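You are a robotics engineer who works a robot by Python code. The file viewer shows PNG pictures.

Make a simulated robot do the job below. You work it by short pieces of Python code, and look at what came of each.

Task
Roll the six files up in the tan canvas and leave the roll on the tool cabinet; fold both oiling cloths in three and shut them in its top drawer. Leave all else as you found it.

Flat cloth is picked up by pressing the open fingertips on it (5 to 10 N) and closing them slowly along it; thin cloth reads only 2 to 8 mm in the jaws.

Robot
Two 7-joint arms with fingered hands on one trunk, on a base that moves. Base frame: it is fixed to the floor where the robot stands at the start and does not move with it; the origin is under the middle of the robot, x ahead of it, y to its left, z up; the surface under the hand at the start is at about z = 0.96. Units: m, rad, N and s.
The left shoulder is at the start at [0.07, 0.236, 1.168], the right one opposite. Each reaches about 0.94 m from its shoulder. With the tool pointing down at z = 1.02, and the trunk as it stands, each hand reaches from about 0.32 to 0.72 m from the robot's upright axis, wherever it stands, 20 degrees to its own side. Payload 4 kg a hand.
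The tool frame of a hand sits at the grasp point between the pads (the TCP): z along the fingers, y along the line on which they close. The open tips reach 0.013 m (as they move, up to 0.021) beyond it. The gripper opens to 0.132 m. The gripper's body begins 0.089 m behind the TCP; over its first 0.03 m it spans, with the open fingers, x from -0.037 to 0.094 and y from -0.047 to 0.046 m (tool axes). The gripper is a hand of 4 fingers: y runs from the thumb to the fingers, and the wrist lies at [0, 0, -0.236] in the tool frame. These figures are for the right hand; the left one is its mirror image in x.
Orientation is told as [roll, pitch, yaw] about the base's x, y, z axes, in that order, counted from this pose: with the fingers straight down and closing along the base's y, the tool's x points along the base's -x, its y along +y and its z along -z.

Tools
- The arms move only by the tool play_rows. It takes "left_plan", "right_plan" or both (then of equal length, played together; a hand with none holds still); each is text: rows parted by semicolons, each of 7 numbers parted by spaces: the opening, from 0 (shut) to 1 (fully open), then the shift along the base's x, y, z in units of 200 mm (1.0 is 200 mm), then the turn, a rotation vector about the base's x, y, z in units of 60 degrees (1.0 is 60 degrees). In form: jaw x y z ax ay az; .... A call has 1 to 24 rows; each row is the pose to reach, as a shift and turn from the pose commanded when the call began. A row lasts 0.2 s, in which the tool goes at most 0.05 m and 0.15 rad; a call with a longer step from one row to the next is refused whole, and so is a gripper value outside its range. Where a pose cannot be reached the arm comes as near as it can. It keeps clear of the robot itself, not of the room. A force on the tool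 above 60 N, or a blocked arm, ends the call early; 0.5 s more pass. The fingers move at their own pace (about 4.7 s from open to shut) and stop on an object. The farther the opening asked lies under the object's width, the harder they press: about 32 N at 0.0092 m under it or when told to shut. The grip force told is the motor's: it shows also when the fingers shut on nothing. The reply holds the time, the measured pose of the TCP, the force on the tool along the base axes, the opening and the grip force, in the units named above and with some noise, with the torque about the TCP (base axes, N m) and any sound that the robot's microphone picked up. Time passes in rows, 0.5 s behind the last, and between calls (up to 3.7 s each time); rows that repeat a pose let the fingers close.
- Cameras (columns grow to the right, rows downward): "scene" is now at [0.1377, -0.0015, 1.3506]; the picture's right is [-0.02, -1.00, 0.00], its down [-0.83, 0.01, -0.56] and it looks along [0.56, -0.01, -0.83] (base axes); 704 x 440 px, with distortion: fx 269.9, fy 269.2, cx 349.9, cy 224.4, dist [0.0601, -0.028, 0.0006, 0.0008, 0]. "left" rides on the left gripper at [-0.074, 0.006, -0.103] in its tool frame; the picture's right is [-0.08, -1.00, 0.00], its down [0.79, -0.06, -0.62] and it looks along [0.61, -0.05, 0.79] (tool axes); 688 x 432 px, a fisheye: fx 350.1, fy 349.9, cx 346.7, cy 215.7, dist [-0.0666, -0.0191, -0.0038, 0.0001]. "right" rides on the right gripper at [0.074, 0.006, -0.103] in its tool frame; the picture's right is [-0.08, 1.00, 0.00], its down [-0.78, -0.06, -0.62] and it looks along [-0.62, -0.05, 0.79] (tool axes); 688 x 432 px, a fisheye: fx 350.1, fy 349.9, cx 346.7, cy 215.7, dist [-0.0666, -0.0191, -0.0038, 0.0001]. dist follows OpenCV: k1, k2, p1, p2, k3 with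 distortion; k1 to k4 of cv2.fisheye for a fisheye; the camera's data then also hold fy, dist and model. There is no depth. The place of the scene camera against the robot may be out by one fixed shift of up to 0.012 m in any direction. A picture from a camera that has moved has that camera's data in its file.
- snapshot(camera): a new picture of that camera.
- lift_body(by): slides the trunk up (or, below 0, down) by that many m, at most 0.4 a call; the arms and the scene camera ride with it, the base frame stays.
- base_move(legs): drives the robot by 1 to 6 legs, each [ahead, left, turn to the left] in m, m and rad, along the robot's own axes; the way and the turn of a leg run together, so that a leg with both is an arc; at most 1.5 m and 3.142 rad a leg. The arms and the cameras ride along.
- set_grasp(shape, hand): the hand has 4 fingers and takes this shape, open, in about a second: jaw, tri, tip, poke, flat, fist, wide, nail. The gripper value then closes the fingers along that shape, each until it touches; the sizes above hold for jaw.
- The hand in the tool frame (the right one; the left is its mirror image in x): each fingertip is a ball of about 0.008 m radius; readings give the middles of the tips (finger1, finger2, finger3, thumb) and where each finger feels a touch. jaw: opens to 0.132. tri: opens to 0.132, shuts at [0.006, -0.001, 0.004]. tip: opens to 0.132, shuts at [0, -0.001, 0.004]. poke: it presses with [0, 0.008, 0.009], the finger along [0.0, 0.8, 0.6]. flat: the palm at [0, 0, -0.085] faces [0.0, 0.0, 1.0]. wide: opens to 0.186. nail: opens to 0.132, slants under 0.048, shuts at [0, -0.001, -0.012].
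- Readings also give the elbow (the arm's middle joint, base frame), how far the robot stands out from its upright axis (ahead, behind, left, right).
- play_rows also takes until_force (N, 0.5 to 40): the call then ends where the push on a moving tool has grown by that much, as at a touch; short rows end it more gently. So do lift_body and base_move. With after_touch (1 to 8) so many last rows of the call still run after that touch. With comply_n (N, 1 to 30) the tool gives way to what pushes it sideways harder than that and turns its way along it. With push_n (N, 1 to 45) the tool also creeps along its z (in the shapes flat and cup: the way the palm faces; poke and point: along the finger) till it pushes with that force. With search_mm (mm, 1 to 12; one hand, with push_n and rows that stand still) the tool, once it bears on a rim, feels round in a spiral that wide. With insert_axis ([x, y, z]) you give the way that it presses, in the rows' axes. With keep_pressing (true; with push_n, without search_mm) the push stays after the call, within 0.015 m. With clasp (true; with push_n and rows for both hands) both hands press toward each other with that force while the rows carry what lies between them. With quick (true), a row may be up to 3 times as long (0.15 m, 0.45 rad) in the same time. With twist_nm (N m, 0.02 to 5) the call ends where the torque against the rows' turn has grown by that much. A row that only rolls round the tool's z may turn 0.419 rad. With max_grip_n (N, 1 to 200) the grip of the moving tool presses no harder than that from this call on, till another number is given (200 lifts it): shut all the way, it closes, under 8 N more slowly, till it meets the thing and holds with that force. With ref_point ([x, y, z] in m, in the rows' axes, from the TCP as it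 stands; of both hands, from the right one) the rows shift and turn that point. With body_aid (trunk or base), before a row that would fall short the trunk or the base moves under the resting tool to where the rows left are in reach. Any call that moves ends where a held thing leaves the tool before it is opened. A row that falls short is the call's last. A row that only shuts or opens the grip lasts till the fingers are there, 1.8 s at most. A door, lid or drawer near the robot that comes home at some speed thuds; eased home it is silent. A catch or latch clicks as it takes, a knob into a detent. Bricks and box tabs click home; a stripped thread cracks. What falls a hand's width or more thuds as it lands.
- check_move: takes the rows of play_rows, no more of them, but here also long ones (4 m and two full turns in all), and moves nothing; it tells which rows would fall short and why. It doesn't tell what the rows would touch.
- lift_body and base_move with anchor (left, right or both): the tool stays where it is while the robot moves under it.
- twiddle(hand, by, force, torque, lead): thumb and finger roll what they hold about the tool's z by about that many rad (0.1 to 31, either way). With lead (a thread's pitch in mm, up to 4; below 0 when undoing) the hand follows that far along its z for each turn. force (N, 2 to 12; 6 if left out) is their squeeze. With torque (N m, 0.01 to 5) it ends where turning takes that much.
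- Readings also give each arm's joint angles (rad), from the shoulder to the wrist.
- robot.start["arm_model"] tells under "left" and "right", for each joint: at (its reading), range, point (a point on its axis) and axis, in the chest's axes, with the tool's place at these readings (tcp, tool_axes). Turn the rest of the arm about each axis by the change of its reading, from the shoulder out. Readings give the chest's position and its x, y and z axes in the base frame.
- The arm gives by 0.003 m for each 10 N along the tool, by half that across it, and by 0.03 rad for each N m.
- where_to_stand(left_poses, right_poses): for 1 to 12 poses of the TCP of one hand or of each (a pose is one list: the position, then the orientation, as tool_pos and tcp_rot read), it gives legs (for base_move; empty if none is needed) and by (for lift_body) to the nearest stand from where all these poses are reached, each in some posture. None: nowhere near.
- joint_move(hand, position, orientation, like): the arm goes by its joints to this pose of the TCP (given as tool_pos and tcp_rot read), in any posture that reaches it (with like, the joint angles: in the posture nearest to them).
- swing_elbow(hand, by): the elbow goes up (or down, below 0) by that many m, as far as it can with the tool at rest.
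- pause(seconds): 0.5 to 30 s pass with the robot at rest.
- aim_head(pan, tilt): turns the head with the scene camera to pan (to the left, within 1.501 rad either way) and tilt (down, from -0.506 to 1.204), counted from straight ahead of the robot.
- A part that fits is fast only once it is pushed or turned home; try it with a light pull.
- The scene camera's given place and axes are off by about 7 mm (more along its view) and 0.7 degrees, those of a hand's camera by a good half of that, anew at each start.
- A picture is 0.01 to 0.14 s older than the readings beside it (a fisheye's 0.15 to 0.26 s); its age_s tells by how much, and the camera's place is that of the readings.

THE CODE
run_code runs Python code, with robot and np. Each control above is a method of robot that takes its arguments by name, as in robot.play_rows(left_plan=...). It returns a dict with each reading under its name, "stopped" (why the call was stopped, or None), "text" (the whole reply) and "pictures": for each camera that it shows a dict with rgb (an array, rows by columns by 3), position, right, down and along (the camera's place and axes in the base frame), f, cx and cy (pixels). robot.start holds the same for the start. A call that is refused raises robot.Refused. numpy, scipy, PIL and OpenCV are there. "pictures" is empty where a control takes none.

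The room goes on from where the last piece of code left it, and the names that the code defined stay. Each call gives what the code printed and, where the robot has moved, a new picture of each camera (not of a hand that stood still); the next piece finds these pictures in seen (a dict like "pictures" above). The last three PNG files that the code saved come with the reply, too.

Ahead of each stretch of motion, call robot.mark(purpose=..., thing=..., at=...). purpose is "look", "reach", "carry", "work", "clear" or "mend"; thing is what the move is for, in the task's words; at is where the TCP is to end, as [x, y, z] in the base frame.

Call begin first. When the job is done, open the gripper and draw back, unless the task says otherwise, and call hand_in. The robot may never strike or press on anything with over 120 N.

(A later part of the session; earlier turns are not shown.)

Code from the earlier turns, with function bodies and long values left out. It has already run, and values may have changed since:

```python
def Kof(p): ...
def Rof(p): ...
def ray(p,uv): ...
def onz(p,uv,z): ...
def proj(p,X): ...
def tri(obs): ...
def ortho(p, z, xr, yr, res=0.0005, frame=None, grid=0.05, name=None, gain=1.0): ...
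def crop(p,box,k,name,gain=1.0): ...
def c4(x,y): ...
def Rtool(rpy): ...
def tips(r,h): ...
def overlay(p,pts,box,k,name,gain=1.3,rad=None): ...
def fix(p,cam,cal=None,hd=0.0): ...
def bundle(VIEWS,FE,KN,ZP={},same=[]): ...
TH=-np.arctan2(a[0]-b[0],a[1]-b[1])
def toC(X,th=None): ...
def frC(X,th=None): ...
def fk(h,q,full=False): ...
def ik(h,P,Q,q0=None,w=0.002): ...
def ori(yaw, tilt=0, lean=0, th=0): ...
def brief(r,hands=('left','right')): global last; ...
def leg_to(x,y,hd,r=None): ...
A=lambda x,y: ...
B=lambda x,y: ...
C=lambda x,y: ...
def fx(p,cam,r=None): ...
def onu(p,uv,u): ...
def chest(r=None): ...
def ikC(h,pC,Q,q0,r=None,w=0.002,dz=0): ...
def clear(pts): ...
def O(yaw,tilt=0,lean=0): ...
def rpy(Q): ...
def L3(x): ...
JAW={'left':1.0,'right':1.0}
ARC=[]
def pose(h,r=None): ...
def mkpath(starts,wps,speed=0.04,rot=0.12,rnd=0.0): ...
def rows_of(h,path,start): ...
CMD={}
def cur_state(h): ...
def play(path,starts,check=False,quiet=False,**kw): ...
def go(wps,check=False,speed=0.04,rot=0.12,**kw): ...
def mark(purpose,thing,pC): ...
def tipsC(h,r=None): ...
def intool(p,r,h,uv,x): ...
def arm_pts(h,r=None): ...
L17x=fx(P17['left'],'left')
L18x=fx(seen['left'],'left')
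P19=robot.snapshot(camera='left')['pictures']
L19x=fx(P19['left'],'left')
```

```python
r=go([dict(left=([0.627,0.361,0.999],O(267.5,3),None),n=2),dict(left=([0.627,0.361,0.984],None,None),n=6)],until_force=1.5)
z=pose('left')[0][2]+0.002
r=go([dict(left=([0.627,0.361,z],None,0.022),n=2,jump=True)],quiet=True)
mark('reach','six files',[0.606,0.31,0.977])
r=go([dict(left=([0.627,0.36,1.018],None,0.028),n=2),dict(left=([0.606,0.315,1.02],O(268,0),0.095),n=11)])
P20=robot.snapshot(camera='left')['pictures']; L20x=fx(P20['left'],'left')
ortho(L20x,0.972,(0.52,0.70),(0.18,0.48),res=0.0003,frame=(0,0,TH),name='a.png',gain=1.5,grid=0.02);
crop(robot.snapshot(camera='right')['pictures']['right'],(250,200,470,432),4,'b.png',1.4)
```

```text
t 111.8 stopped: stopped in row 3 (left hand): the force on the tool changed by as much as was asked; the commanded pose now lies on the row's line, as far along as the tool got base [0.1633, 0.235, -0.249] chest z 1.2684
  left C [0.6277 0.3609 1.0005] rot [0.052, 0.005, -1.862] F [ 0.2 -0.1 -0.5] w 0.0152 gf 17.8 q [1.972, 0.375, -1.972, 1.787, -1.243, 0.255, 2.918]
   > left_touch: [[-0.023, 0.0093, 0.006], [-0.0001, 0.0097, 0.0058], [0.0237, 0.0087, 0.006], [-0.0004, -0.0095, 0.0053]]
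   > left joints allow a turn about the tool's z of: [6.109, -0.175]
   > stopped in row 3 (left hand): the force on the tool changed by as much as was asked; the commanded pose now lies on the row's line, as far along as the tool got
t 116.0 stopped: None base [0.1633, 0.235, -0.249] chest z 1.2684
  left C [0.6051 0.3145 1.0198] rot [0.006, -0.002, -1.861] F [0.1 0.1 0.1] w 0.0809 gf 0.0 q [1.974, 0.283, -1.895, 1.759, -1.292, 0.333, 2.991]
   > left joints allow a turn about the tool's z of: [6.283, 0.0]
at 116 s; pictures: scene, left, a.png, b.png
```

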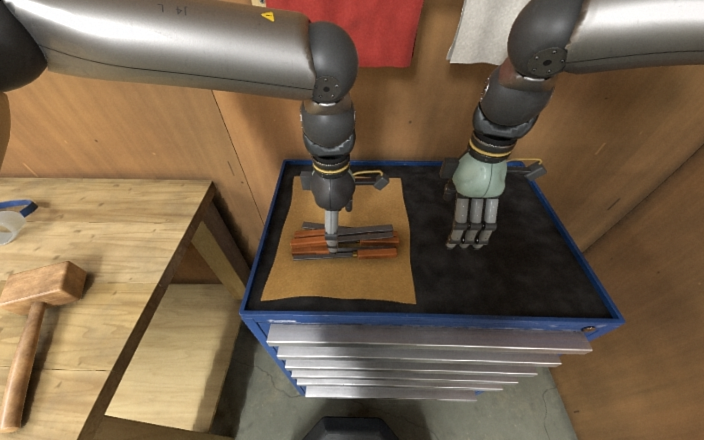

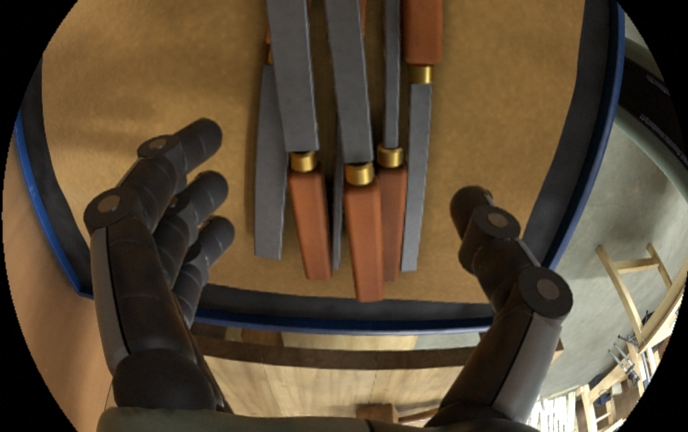

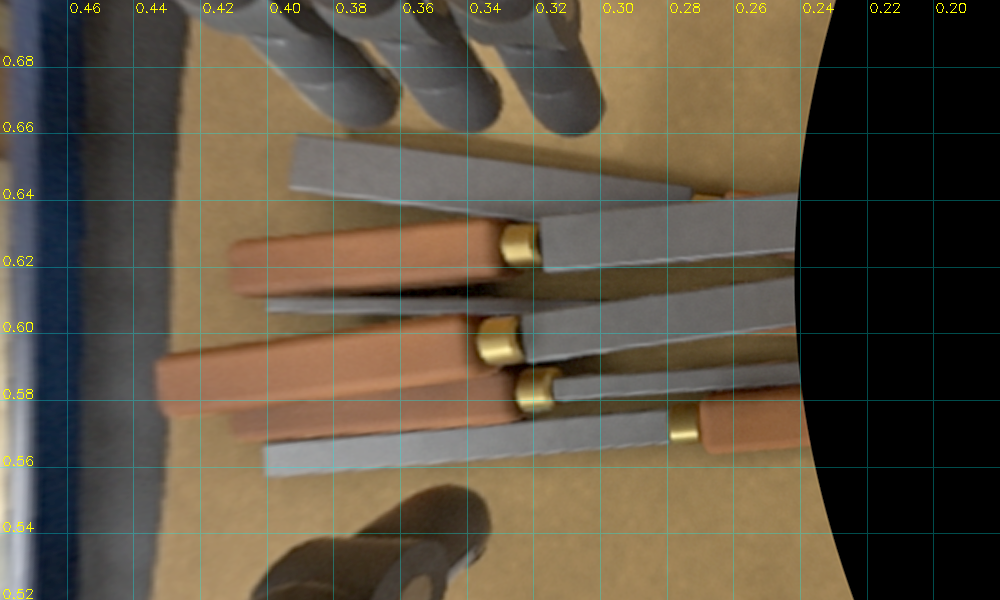

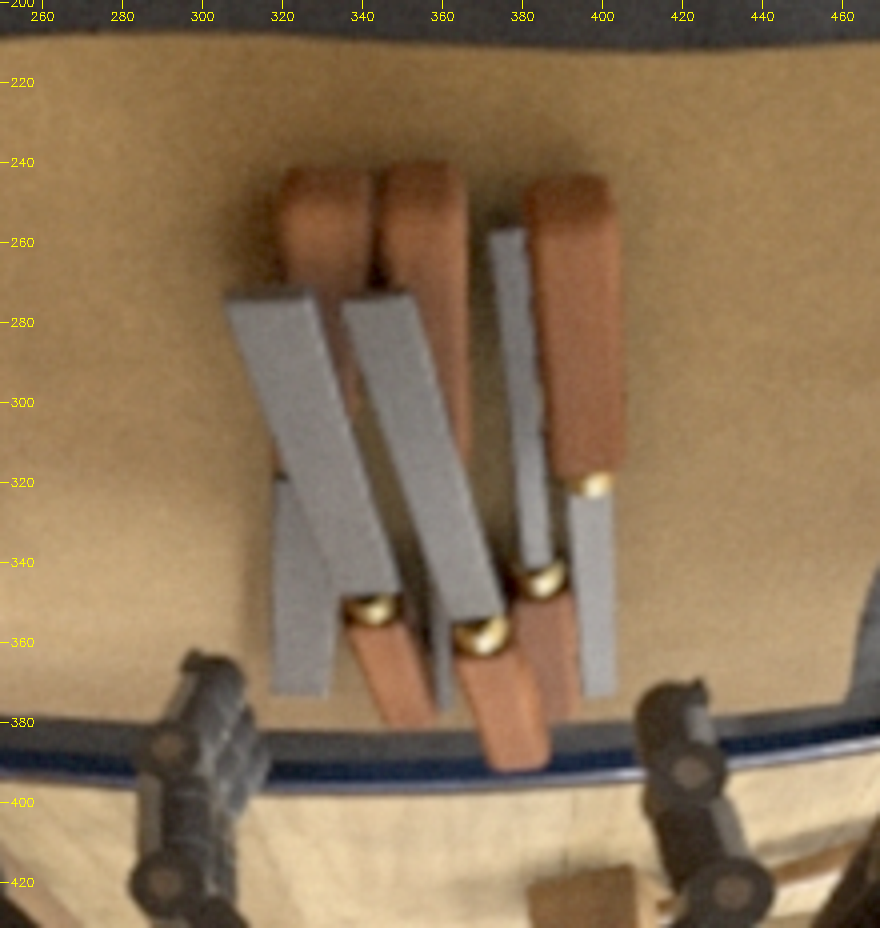

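```python
r=go([dict(left=([0.608,0.325,1.0],O(267,0),0.100),n=3,jump=True),dict(left=([0.608,0.325,0.9762],None,0.100),n=3)],quiet=True)
print(last['left_ft_force'],tipsC('left'))
mark('work','six files',[0.601,0.325,0.976])
r=go([dict(left=([0.601,0.325,0.9762],None,0.056),n=10)],max_grip_n=9)
P21=robot.snapshot(camera='left')['pictures']; L21x=fx(P21['left'],'left')
crop(robot.snapshot(camera='right')['pictures']['right'],(250,200,470,432),4,'b.png',1.4)
print(tipsC('left'))
```

```text
[0.3, -0.4, 0.2] [[0.6639 0.2977 0.9695]
 [0.6653 0.3211 0.9699]
 [0.6676 0.343  0.9708]
 [0.5483 0.3277 0.9712]]
t 122.6 stopped: None base [0.1633, 0.235, -0.249] chest z 1.2692
  left C [0.6011 0.3238 0.978 ] rot [0.005, -0.004, -1.878] F [ 2.4 -0.1  5.8] w 0.0549 gf 0.0 q [1.908, 0.302, -1.939, 1.789, -1.237, 0.248, 2.983]
   > left_touch: [[-0.0236, 0.0363, 0.0116], [-0.0018, 0.0351, 0.0125], -, [-0.0003, -0.0363, 0.0122]]
   > left joints allow a turn about the tool's z of: [6.283, 0.0]
[[0.6364 0.2989 0.9731]
 [0.6362 0.322  0.9733]
 [0.638  0.3448 0.9724]
 [0.5644 0.3257 0.9733]]
at 123 s; pictures: scene, left, b.png
```

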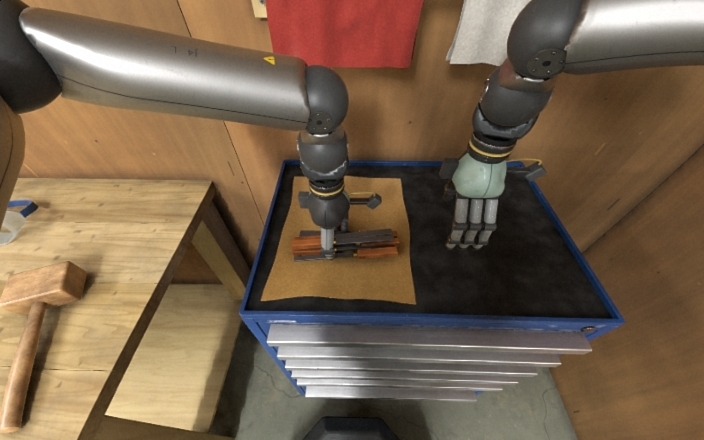

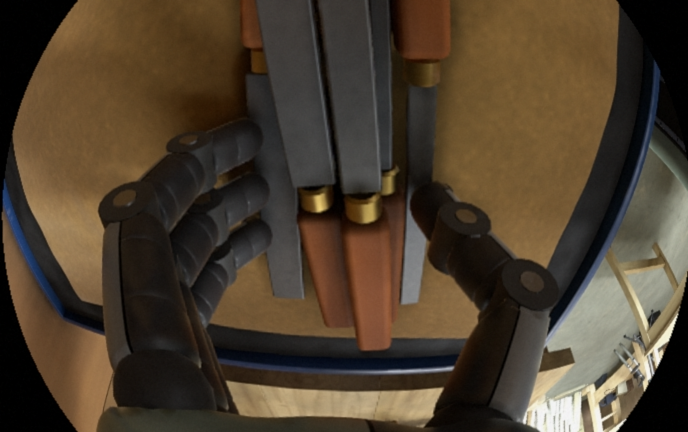

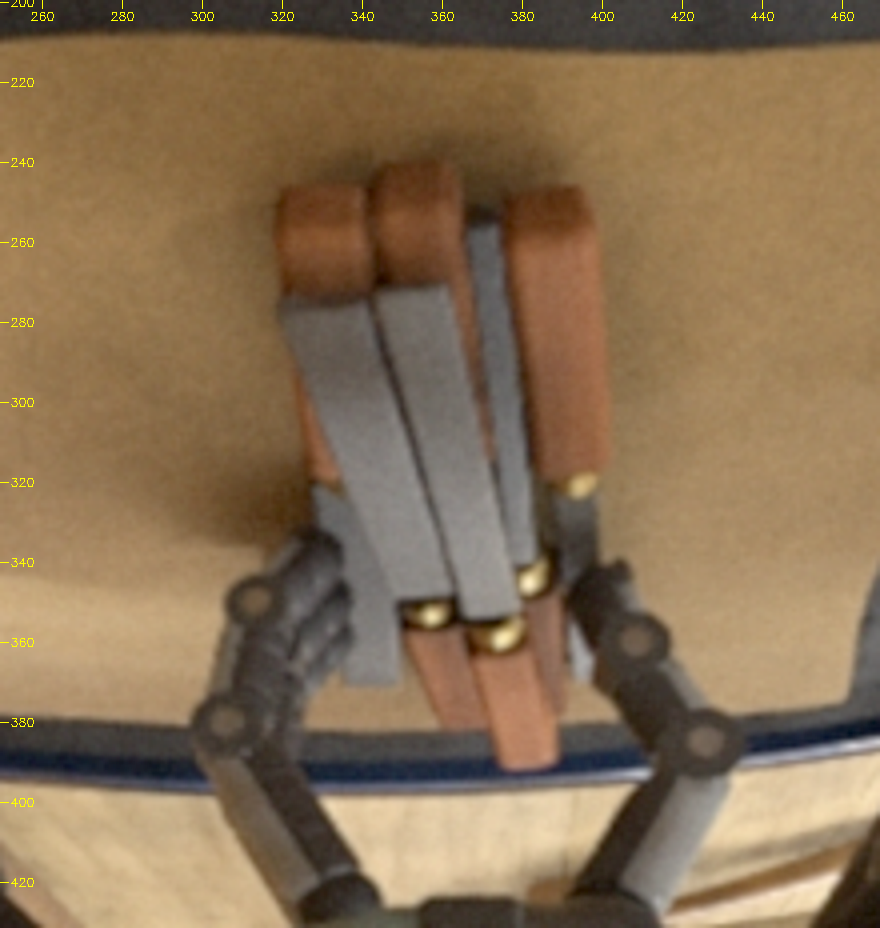

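```python
mark('clear','six files',[0.585,0.35,1.035])
r=go([dict(left=([0.601,0.325,0.990],None,0.058),n=2),dict(left=([0.60,0.328,1.015],O(262),0.066),n=2),dict(left=([0.56,0.40,1.04],O(190),0.12))],rot=0.145,max_grip_n=200)
mark('reach','canvas',[0.478,0.185,0.975])
r=robot.set_grasp(shape='tip',hand='right'); brief(r,('right',)); JAW['right']=1.0
print(r['right_fingertips'])
```

```text
t 126.0 stopped: None base [0.1633, 0.235, -0.249] chest z 1.2681
  left C [0.5592 0.3993 1.0397] rot [0.0, -0.004, 3.065] F [-0.1 -0.1  0.3] w 0.1125 gf 0.1 q [2.171, 0.511, -2.04, 2.059, -1.19, 0.384, 1.67]
   > left joints allow a turn about the tool's z of: [4.712, -1.396]
t 126.9 stopped: None base [0.1633, 0.235, -0.249] chest z 1.2681
  right C [0.6051 0.0803 1.0531] rot [-0.002, -0.002, 1.33] F [ 0.4 -0.5  0.1] w 0.1318 gf 0.0 q [2.265, 0.574, -2.211, 1.936, -1.155, 0.449, -0.309]
[[0.023, 0.0987, -0.0083], [-0.0006, 0.0743, 0.0058], [-0.0239, 0.0986, -0.0093], [-0.0003, -0.075, 0.0041]]
at 127 s; pictures: scene, right, left
```

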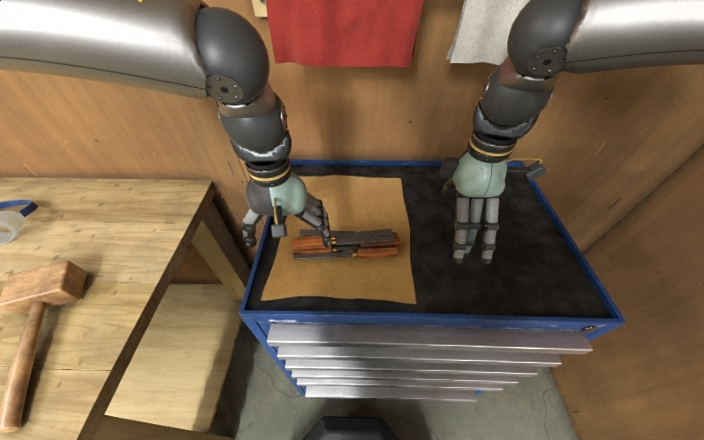

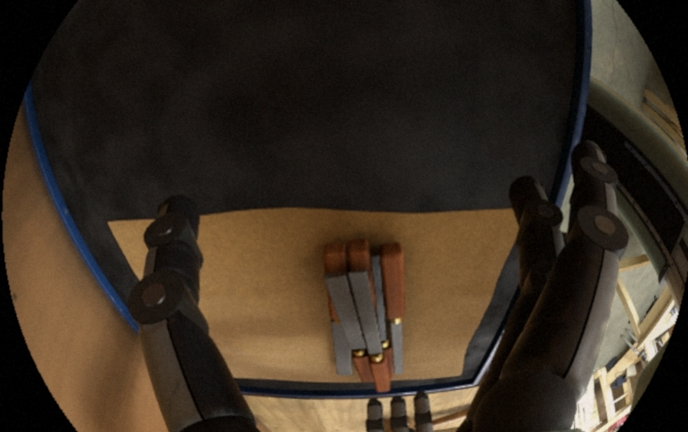

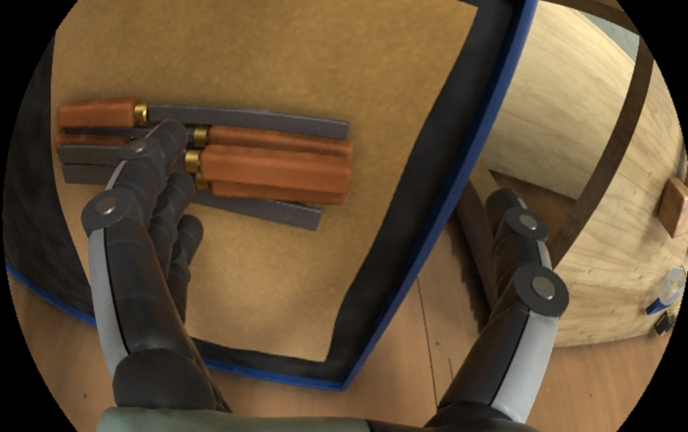

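```python
r=robot.set_grasp(shape='tip',hand='left'); brief(r,('left',)); JAW['left']=1.0
print(r['left_fingertips'])
P22=robot.snapshot(camera='scene')['pictures']; S22x=fx(P22['scene'],'scene')
ortho(S22x,0.9605,(0.42,0.90),(0.08,0.52),res=0.0004,frame=(0,0,TH),name='a.png',gain=1.3,grid=0.02)
L22x=fx(robot.snapshot(camera='left')['pictures']['left'],'left')
ortho(L22x,0.9605,(0.42,0.70),(0.12,0.52),res=0.0004,frame=(0,0,TH),name='b.png',gain=1.3,grid=0.02);
```

```text
t 127.8 stopped: None base [0.1633, 0.235, -0.249] chest z 1.2681
  left C [0.5591 0.3993 1.0405] rot [0.002, -0.004, 3.063] F [-0.2 -0.1  0. ] w 0.1321 gf 0.1 q [2.171, 0.511, -2.04, 2.059, -1.19, 0.386, 1.669]
[[-0.0237, 0.0999, -0.0102], [0.0007, 0.0743, 0.0054], [0.0228, 0.0994, -0.0085], [0.0, -0.0769, 0.0035]]
at 128 s; pictures: scene, left, a.png, b.png
```

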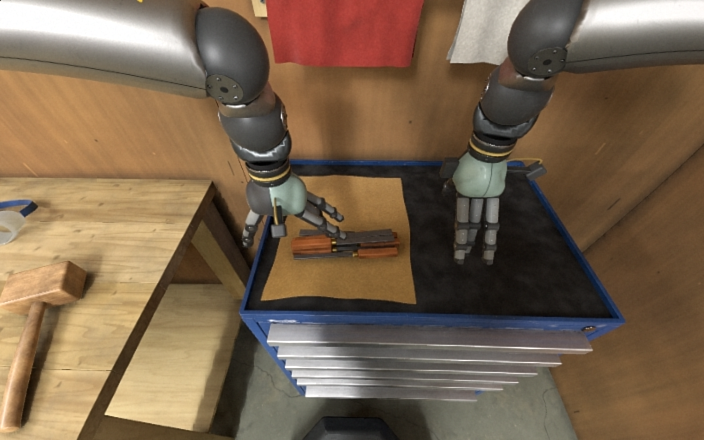

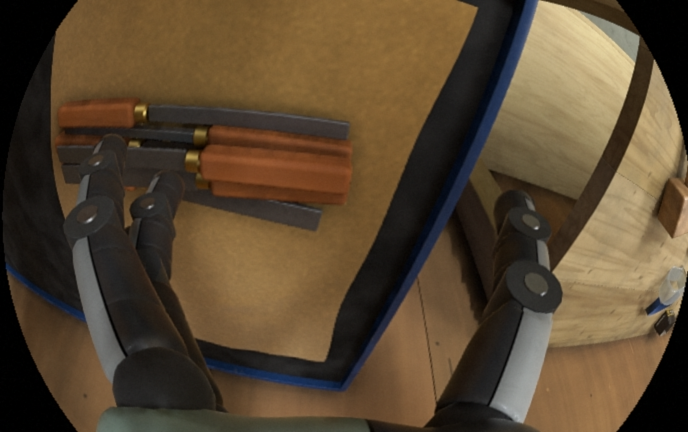

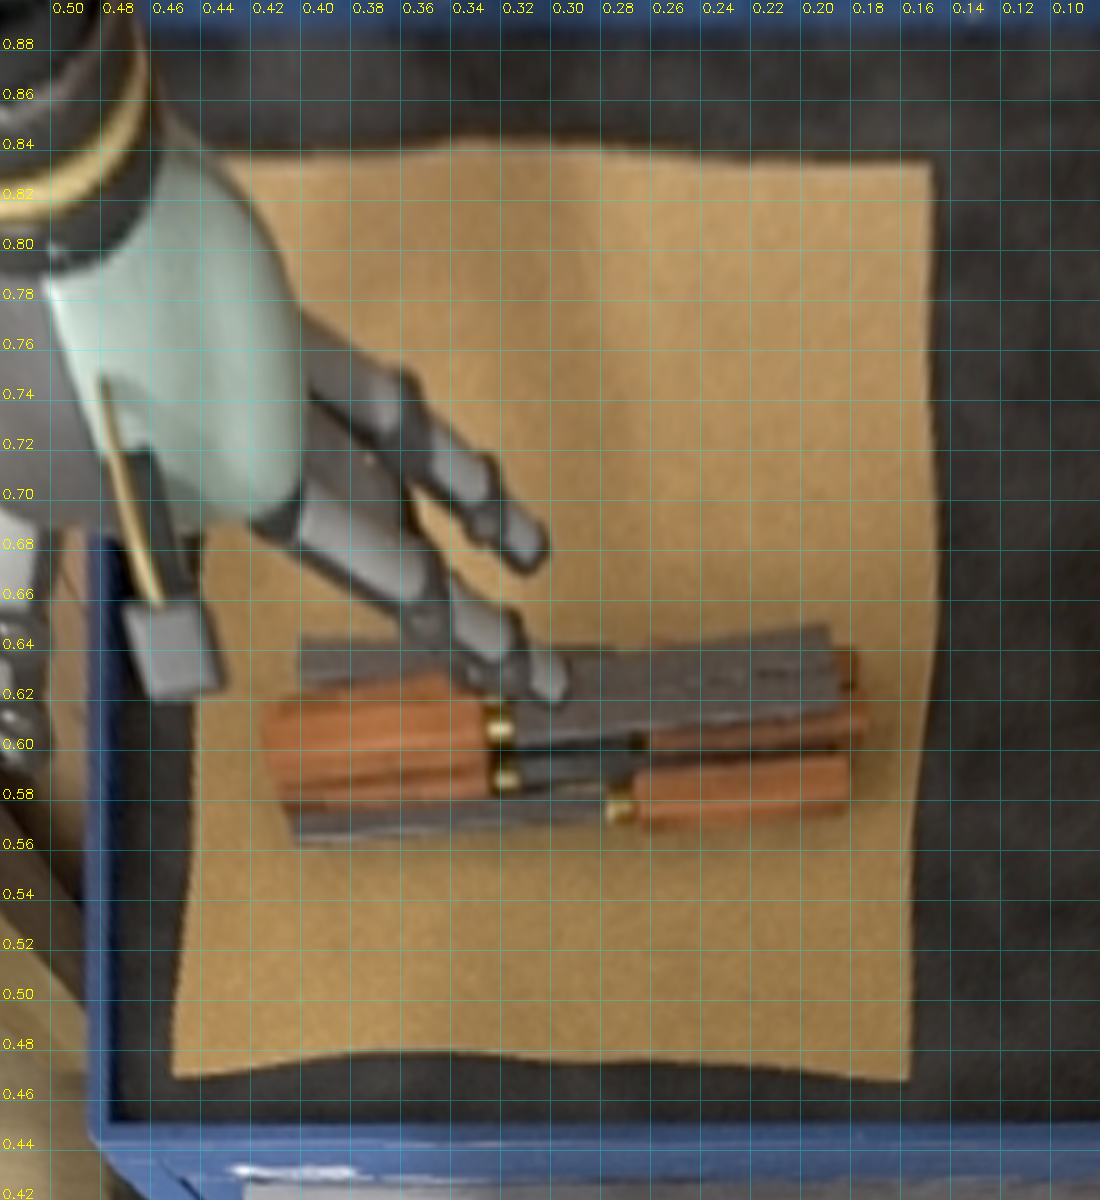

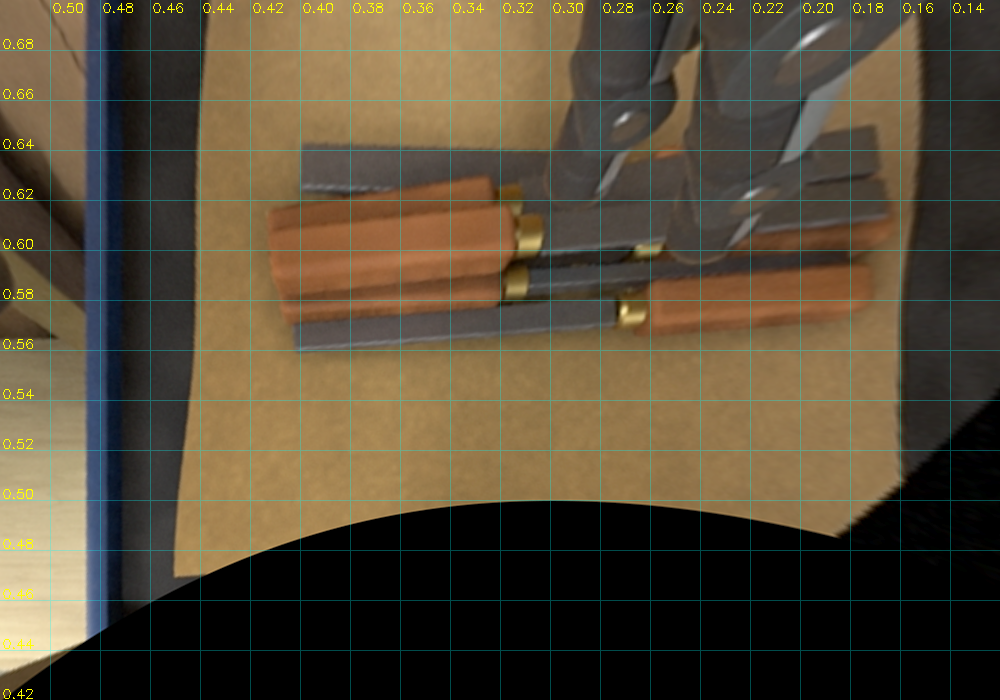

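```python
mark('reach','canvas',[0.483,0.415,0.974])
QP=O(180,12,-2.5)
r=go([dict(left=([0.50,0.412,1.01],O(182,9,-2),0.055),right=([0.505,0.175,1.015],O(168,9,-2),0.055),n=14),
      dict(left=([0.483,0.415,0.982],QP,0.036),right=([0.483,0.192,0.982],QP,0.036),n=5)])
print(tipsC('left'),tipsC('right'))
P23={c:robot.snapshot(camera=c)['pictures'][c] for c in('left','right')}
ortho(fx(P23['left'],'left'),0.9605,(0.44,0.60),(0.30,0.50),res=0.0003,frame=(0,0,TH),name='a.png',gain=1.3,grid=0.02)
ortho(fx(P23['right'],'right'),0.9605,(0.42,0.58),(0.10,0.30),res=0.0003,frame=(0,0,TH),name='b.png',gain=1.3,grid=0.02);
```

```text
t 132.9 stopped: None base [0.1633, 0.235, -0.249] chest z 1.2686
  left C [0.4822 0.4155 0.9824] rot [0.045, 0.204, 2.892] F [0.3 0.3 0.4] w 0.035 gf 0.1 q [2.114, 0.609, -2.082, 2.503, -1.121, -0.087, 1.803]
  right C [0.4828 0.1924 0.9801] rot [0.042, 0.213, 2.892] F [-0.  -0.3  0.1] w 0.0363 gf 0.1 q [2.224, 0.209, -2.135, 2.389, -0.986, 0.003, -1.091]
   > left joints allow a turn about the tool's z of: [4.712, -1.222]
   > right joints allow a turn about the tool's z of: [4.014, -1.92]
[[0.4572 0.3167 0.9906]
 [0.482  0.3914 0.9788]
 [0.5018 0.3134 1.0035]
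 [0.483  0.4437 0.977 ]] [[0.5022 0.0906 1.0012]
 [0.4835 0.1667 0.9761]
 [0.4557 0.0908 0.9915]
 [0.4845 0.2203 0.9758]]
at 133 s; pictures: scene, right, left, a.png, b.png
```

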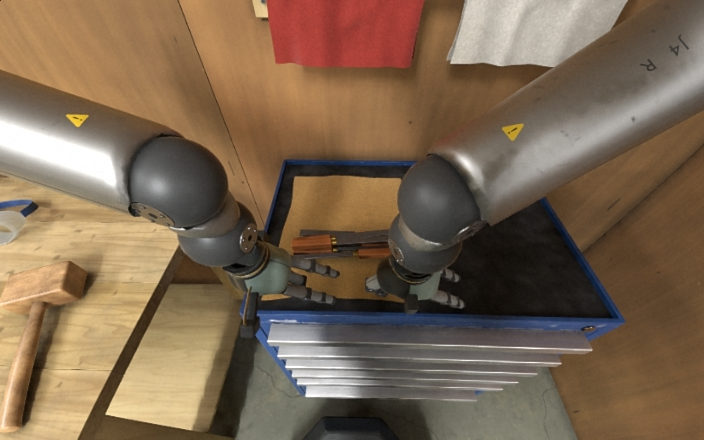

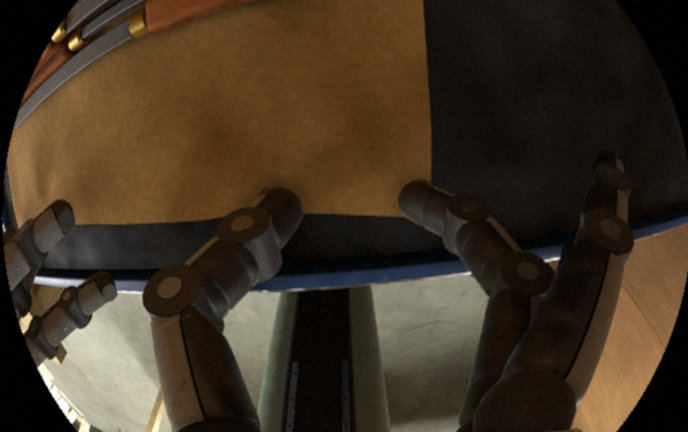

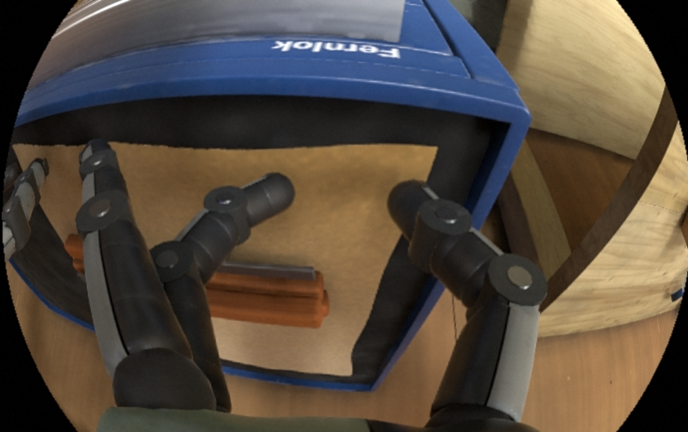

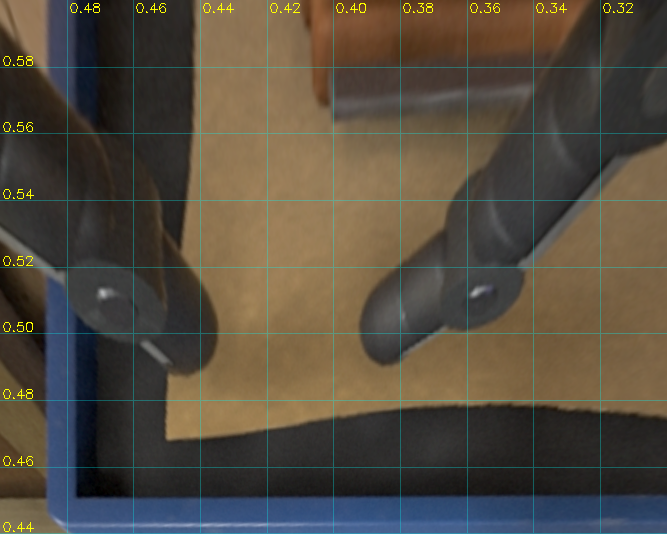

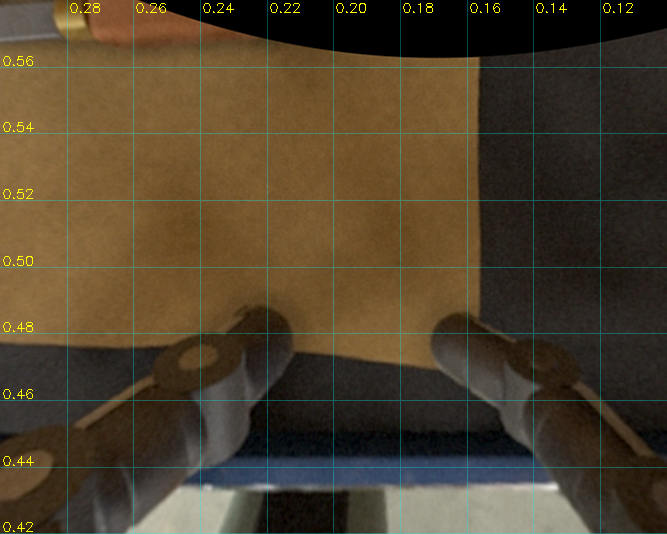

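```python
r=go([dict(left=([0.486,0.412,0.9745],QP,0.036),right=([0.4845,0.192,0.974],QP,0.036),n=2)],quiet=True)
r=go([dict(left=(None,None,None),right=(None,None,None),n=4)],push_n=6)
print(tipsC('left')[[1,3]],tipsC('right')[[1,3]])
```

```text
t 134.7 stopped: None base [0.1632, 0.235, -0.249] chest z 1.2687
  left C [0.4845 0.4125 0.9747] rot [0.04, 0.204, 2.892] F [-0.4  1.   5. ] w 0.0353 gf 0.1 q [2.087, 0.588, -2.089, 2.48, -1.117, -0.108, 1.798]
  right C [0.484  0.1925 0.9744] rot [0.034, 0.214, 2.894] F [-0.9 -0.4  7.8] w 0.0357 gf 0.1 q [2.206, 0.213, -2.147, 2.381, -0.981, -0.019, -1.105]
   > left_mean force: [-0.26, 0.96, 4.77]
   > left_touch: [-, -, -, [-0.0057, -0.0303, 0.0141]]
   > right_mean force: [-0.13, -0.25, 6.62]
   > right_touch: [-, -, -, [-0.0058, -0.0307, 0.0137]]
   > left joints allow a turn about the tool's z of: [4.712, -1.222]
   > right joints allow a turn about the tool's z of: [4.014, -1.92]
[[0.4844 0.3884 0.971 ]
 [0.486  0.44   0.9703]] [[0.4848 0.1668 0.9702]
 [0.4849 0.2196 0.9707]]
at 135 s; pictures: scene, right, left
```

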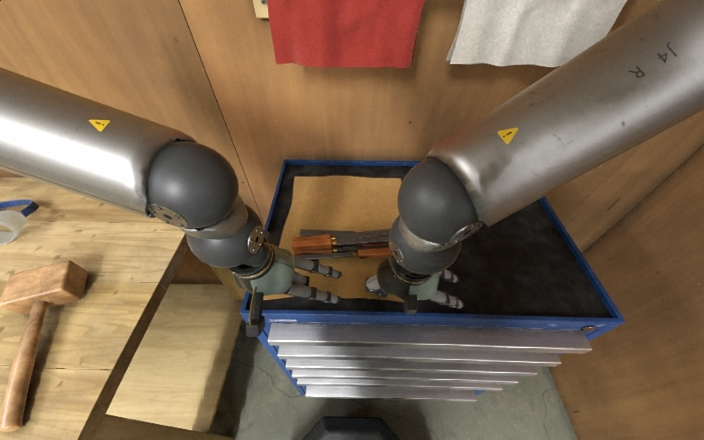

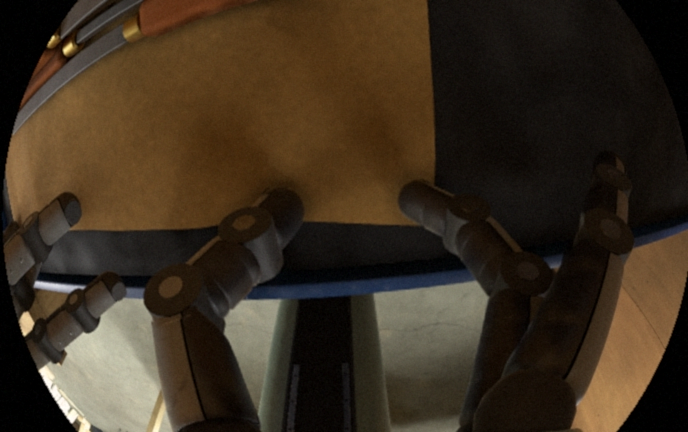

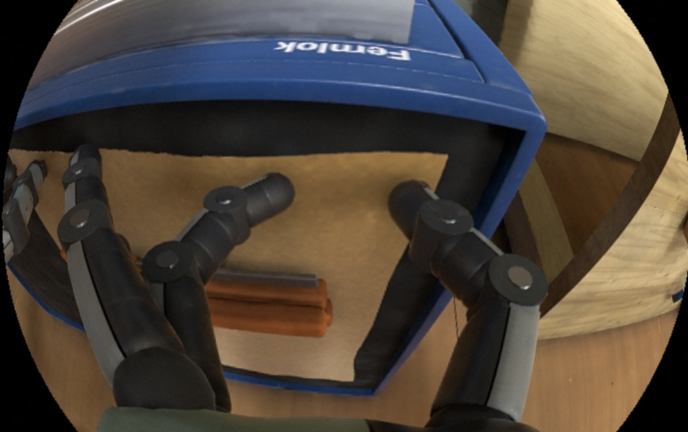

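```python
QP=O(180,12,0.0)
r=go([dict(left=([0.4855,0.4125,0.9742],QP,None),right=([0.4845,0.1925,0.974],QP,None),n=2),dict(left=(None,None,None),right=(None,None,None),n=2)],push_n=7)
print(tipsC('left')[[1,3]],tipsC('right')[[1,3]])
```

```text
t 136.0 stopped: None base [0.1633, 0.235, -0.249] chest z 1.269
  left C [0.4857 0.4123 0.9736] rot [0.0, 0.21, 2.883] F [-1.2 -0.1  5.8] w 0.0353 gf 0.1 q [2.087, 0.539, -2.086, 2.471, -1.143, -0.105, 1.833]
  right C [0.4843 0.1919 0.9738] rot [0.009, 0.204, 2.89] F [-0.7 -1.   6.2] w 0.0353 gf 0.1 q [2.201, 0.244, -2.152, 2.386, -0.963, -0.028, -1.129]
   > left_mean force: [-0.88, 0.32, 4.95]
   > left_touch: [-, -, -, [-0.0064, -0.0292, 0.0136]]
   > right_mean force: [-1.15, -0.7, 6.29]
   > right_touch: [-, -, -, [-0.0059, -0.0315, 0.0143]]
   > left joints allow a turn about the tool's z of: [4.712, -1.047]
   > right joints allow a turn about the tool's z of: [4.189, -1.92]
[[0.4868 0.3855 0.9682]
 [0.4865 0.4395 0.9702]] [[0.485  0.1664 0.969 ]
 [0.4856 0.2184 0.9701]]
at 136 s; pictures: scene
```

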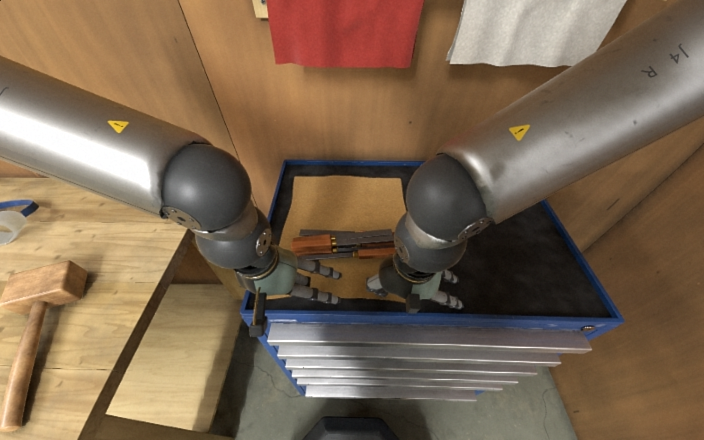

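```python
QP=O(180,12,2.2)
r=go([dict(left=([0.4857,0.4123,0.9727],QP,None),right=([0.4845,0.192,0.9729],QP,None),n=2),dict(left=(None,None,None),right=(None,None,None),n=1)],push_n=8)
print(tipsC('left')[[1,3]],tipsC('right')[[1,3]])
def touching(r,h): 
    t=r.get(h+'_touch'); return t
print(touching(r,'left'),touching(r,'right'))
```

```text
t 137.1 stopped: None base [0.1633, 0.235, -0.249] chest z 1.2686
  left C [0.4865 0.4107 0.9733] rot [-0.031, 0.211, 2.894] F [-1.9 -1.2  7.7] w 0.036 gf 0.0 q [2.087, 0.492, -2.079, 2.457, -1.166, -0.089, 1.878]
  right C [0.4848 0.1917 0.9714] rot [-0.035, 0.209, 2.894] F [0.4 0.7 1.3] w 0.0319 gf 6.3 q [2.19, 0.29, -2.164, 2.405, -0.939, -0.07, -1.164]
   > left_touch: [-, [-0.0053, 0.0239, 0.014], -, [-0.0059, -0.0324, 0.0148]]
   > right_touch: [-, -, -, [-0.0058, -0.0261, 0.0131]]
   > left joints allow a turn about the tool's z of: [4.887, -1.047]
   > right joints allow a turn about the tool's z of: [4.189, -1.745]
[[0.4876 0.3862 0.9679]
 [0.487  0.439  0.9698]] [[0.4855 0.1756 0.9691]
 [0.485  0.2145 0.9702]]
[None, [-0.0053, 0.0239, 0.014], None, [-0.0059, -0.0324, 0.0148]] [None, None, None, [-0.0058, -0.0261, 0.0131]]
at 137 s; pictures: scene, right
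```

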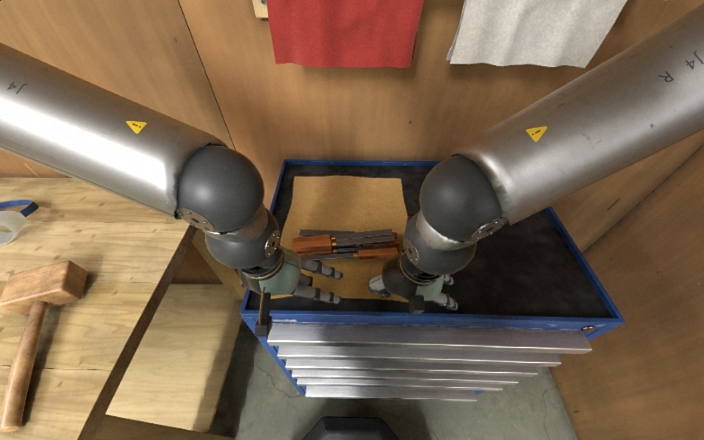

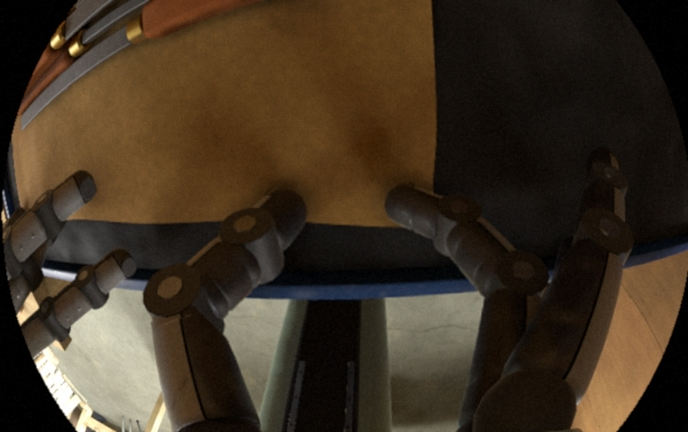

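```python
pl=pose('left')[0]; 
r=go([dict(right=([0.4848,0.1935,0.9745],QP,0.042),n=2,jump=True)],quiet=True)
print(last['left_ft_force'],last['right_grip_width'])
mark('work','canvas',[0.486,0.394,0.973])
CMD.pop('left',None)
pl=pose('left')[0]
r=go([dict(left=(pl+[0,0,-0.002],QP,None),right=([0.4848,0.1935,0.9705],QP,None),n=2),dict(left=(None,None,None),right=(None,None,None),n=3),
      dict(left=(pl+[0,-0.017,-0.0035],QP,0.0),right=([0.4848,0.213,0.969],QP,0.0),n=12),dict(left=(None,None,None),right=(None,None,None),n=3)],push_n=8,max_grip_n=25)
print(tipsC('left')[[1,3]],tipsC('right')[[1,3]])
```

```text
[-1.5, 0.4, 9.4] 0.045
t 141.7 stopped: stopped in row 14 (right hand): the held thing left the tool; the commanded pose is now the measured one base [0.1632, 0.235, -0.249] chest z 1.2688
  left C [0.4863 0.4017 0.9714] rot [-0.049, 0.211, 2.889] F [ 0.5 -0.2  2.8] w 0.009 gf 18.5 q [2.075, 0.442, -2.065, 2.442, -1.18, -0.082, 1.913]
  right C [0.4852 0.2071 0.9706] rot [-0.045, 0.208, 2.892] F [-0.2 -0.3  5.1] w 0.0102 gf 20.2 q [2.175, 0.257, -2.14, 2.382, -0.941, -0.066, -1.143]
   > left_touch: [[-0.0252, 0.0912, 0.0046], -, -, -]
   > right_touch: [-, -, [-0.0241, 0.0916, 0.0029], -]
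   > left joints allow a turn about the tool's z of: [4.887, -1.047]
   > right joints allow a turn about the tool's z of: [4.189, -1.92]
   > stopped in row 14 (right hand): the held thing left the tool; the commanded pose is now the measured one
[[0.4859 0.3987 0.9716]
 [0.4866 0.4116 0.9709]] [[0.4861 0.2053 0.9703]
 [0.4853 0.2174 0.9706]]
at 142 s; pictures: scene, right, left
```

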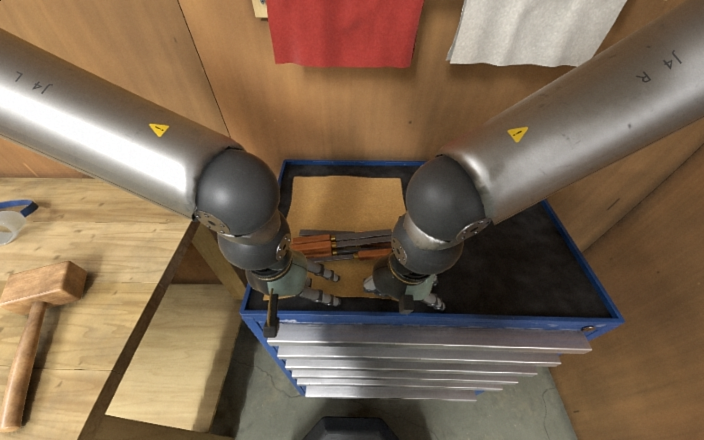

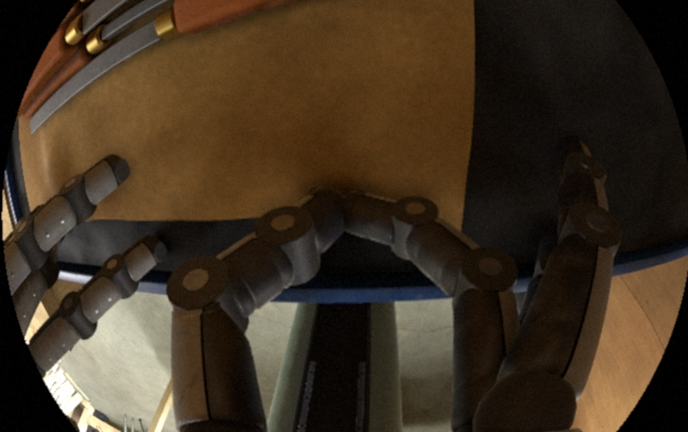

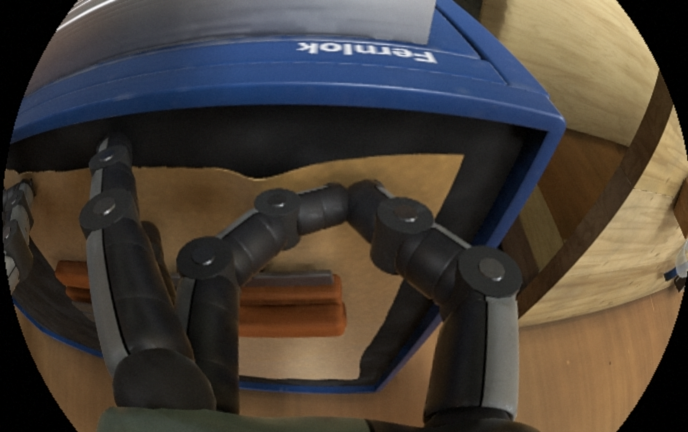

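```python
print(last['left_fingertips'],last['right_fingertips'])
print(tipsC('left'),tipsC('right'))
crop(seen['left'],(60,100,560,300),3,'a.png',1.5)
crop(seen['right'],(60,100,660,320),3,'b.png',1.5)
for h,s,w,t in ARC:
    if h=='right' and s=='jaw': print(w,t[1],t[3])
```

```text
[[-0.0237, 0.0908, -0.0022], [-0.0004, 0.003, -0.0004], [0.0225, 0.0887, -0.0007], [0.0002, -0.0098, 0.001]] [[0.023, 0.0851, 0.0005], [0.0008, 0.0018, 0.0004], [-0.0234, 0.0919, -0.0026], [0.0001, -0.0103, 0.0005]]
[[0.4634 0.311  0.9642]
 [0.4859 0.3987 0.9716]
 [0.5089 0.3131 0.9725]
 [0.4866 0.4116 0.9709]] [[0.5087 0.1221 0.9711]
 [0.4861 0.2053 0.9703]
 [0.4627 0.1152 0.9643]
 [0.4853 0.2174 0.9706]]
0.0366 [0.0002 0.0251 0.0045] [-0.0003 -0.0247  0.0018]
0.0375 [0.0001 0.027  0.0047] [-0.0003 -0.0271  0.0035]
0.0136 [-0.0003  0.0148  0.0048] [-0.0001 -0.0148  0.0032]
0.0139 [-0.0005  0.0138  0.0046] [-0.0006 -0.0158  0.0032]
0.0139 [-0.0005  0.0138  0.0046] [-0.0006 -0.0158  0.0032]
0.0319 [0.0001 0.0244 0.0052] [ 0.001  -0.025   0.0028]
0.0338 [-0.0001  0.0245  0.0045] [-0.0001 -0.0267  0.004 ]
0.0152 [-0.0006  0.0156  0.0056] [ 0.0001 -0.0146  0.003 ]
0.0149 [-0.0006  0.0156  0.0056] [ 0.0002 -0.0152  0.0024]
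0.0232 [-0.0003  0.0202  0.0052] [ 0.0003 -0.0194  0.0026]
0.0298 [-0.0003  0.0239  0.0051] [ 0.0003 -0.0238  0.0037]
0.0344 [0.0006 0.0248 0.0047] [ 0.0002 -0.0273  0.0031]
0.0133 [-0.0001  0.013   0.0054] [ 0.0003 -0.0173  0.0021]
0.0133 [-0.0001  0.013   0.0054] [ 0.0003 -0.0173  0.0021]
0.0133 [-0.0001  0.013   0.0054] [ 0.0003 -0.0173  0.0021]
0.0226 [0.0001 0.0181 0.0066] [ 0.0003 -0.0215  0.0023]
0.0285 [0.     0.0236 0.005 ] [ 0.0001 -0.0239  0.0035]
0.0325 [-0.0005  0.0254  0.0058] [ 0.0001 -0.0272  0.0044]
0.0115 [0.0006 0.0081 0.0038] [ 0.     -0.012   0.0019]
0.0347 [-0.0003  0.0251  0.0045] [-0.0002 -0.0258  0.0028]
0.027 [-0.0004  0.0216  0.0053] [ 0.0002 -0.0235  0.0045]
0.0149 [-0.0003  0.016   0.0049] [-0.0005 -0.0158  0.0027]
0.0146 [-0.0003  0.014   0.0049] [-0.0005 -0.0158  0.0027]
0.0146 [-0.0003  0.014   0.0049] [-0.0005 -0.0158  0.0027]
0.018 [-0.0003  0.0168  0.0048] [-0.0003 -0.019   0.0035]
0.0279 [-0.001   0.0223  0.0051] [-0.0003 -0.0233  0.0035]
0.0285 [-0.001   0.0223  0.0051] [-0.0001 -0.0242  0.0027]
0.0146 [0.0002 0.0147 0.0051] [-0.0001 -0.0148  0.0024]
0.0146 [0.0002 0.0147 0.0051] [-0.0001 -0.0148  0.0024]
0.0139 [0.0002 0.0147 0.0051] [-0.0001 -0.0159  0.0042]
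0.017 [0.0006 0.0167 0.0046] [ 0.     -0.0176  0.004 ]
0.0245 [0.0003 0.0214 0.0048] [-0.0005 -0.0219  0.0043]
0.0722 [-0.0006  0.0435  0.0052] [ 0.0003 -0.0448  0.0034]
0.1048 [0.0004 0.0603 0.0062] [ 0.0003 -0.0623  0.0031]
at 142 s; pictures: a.png, b.png
```

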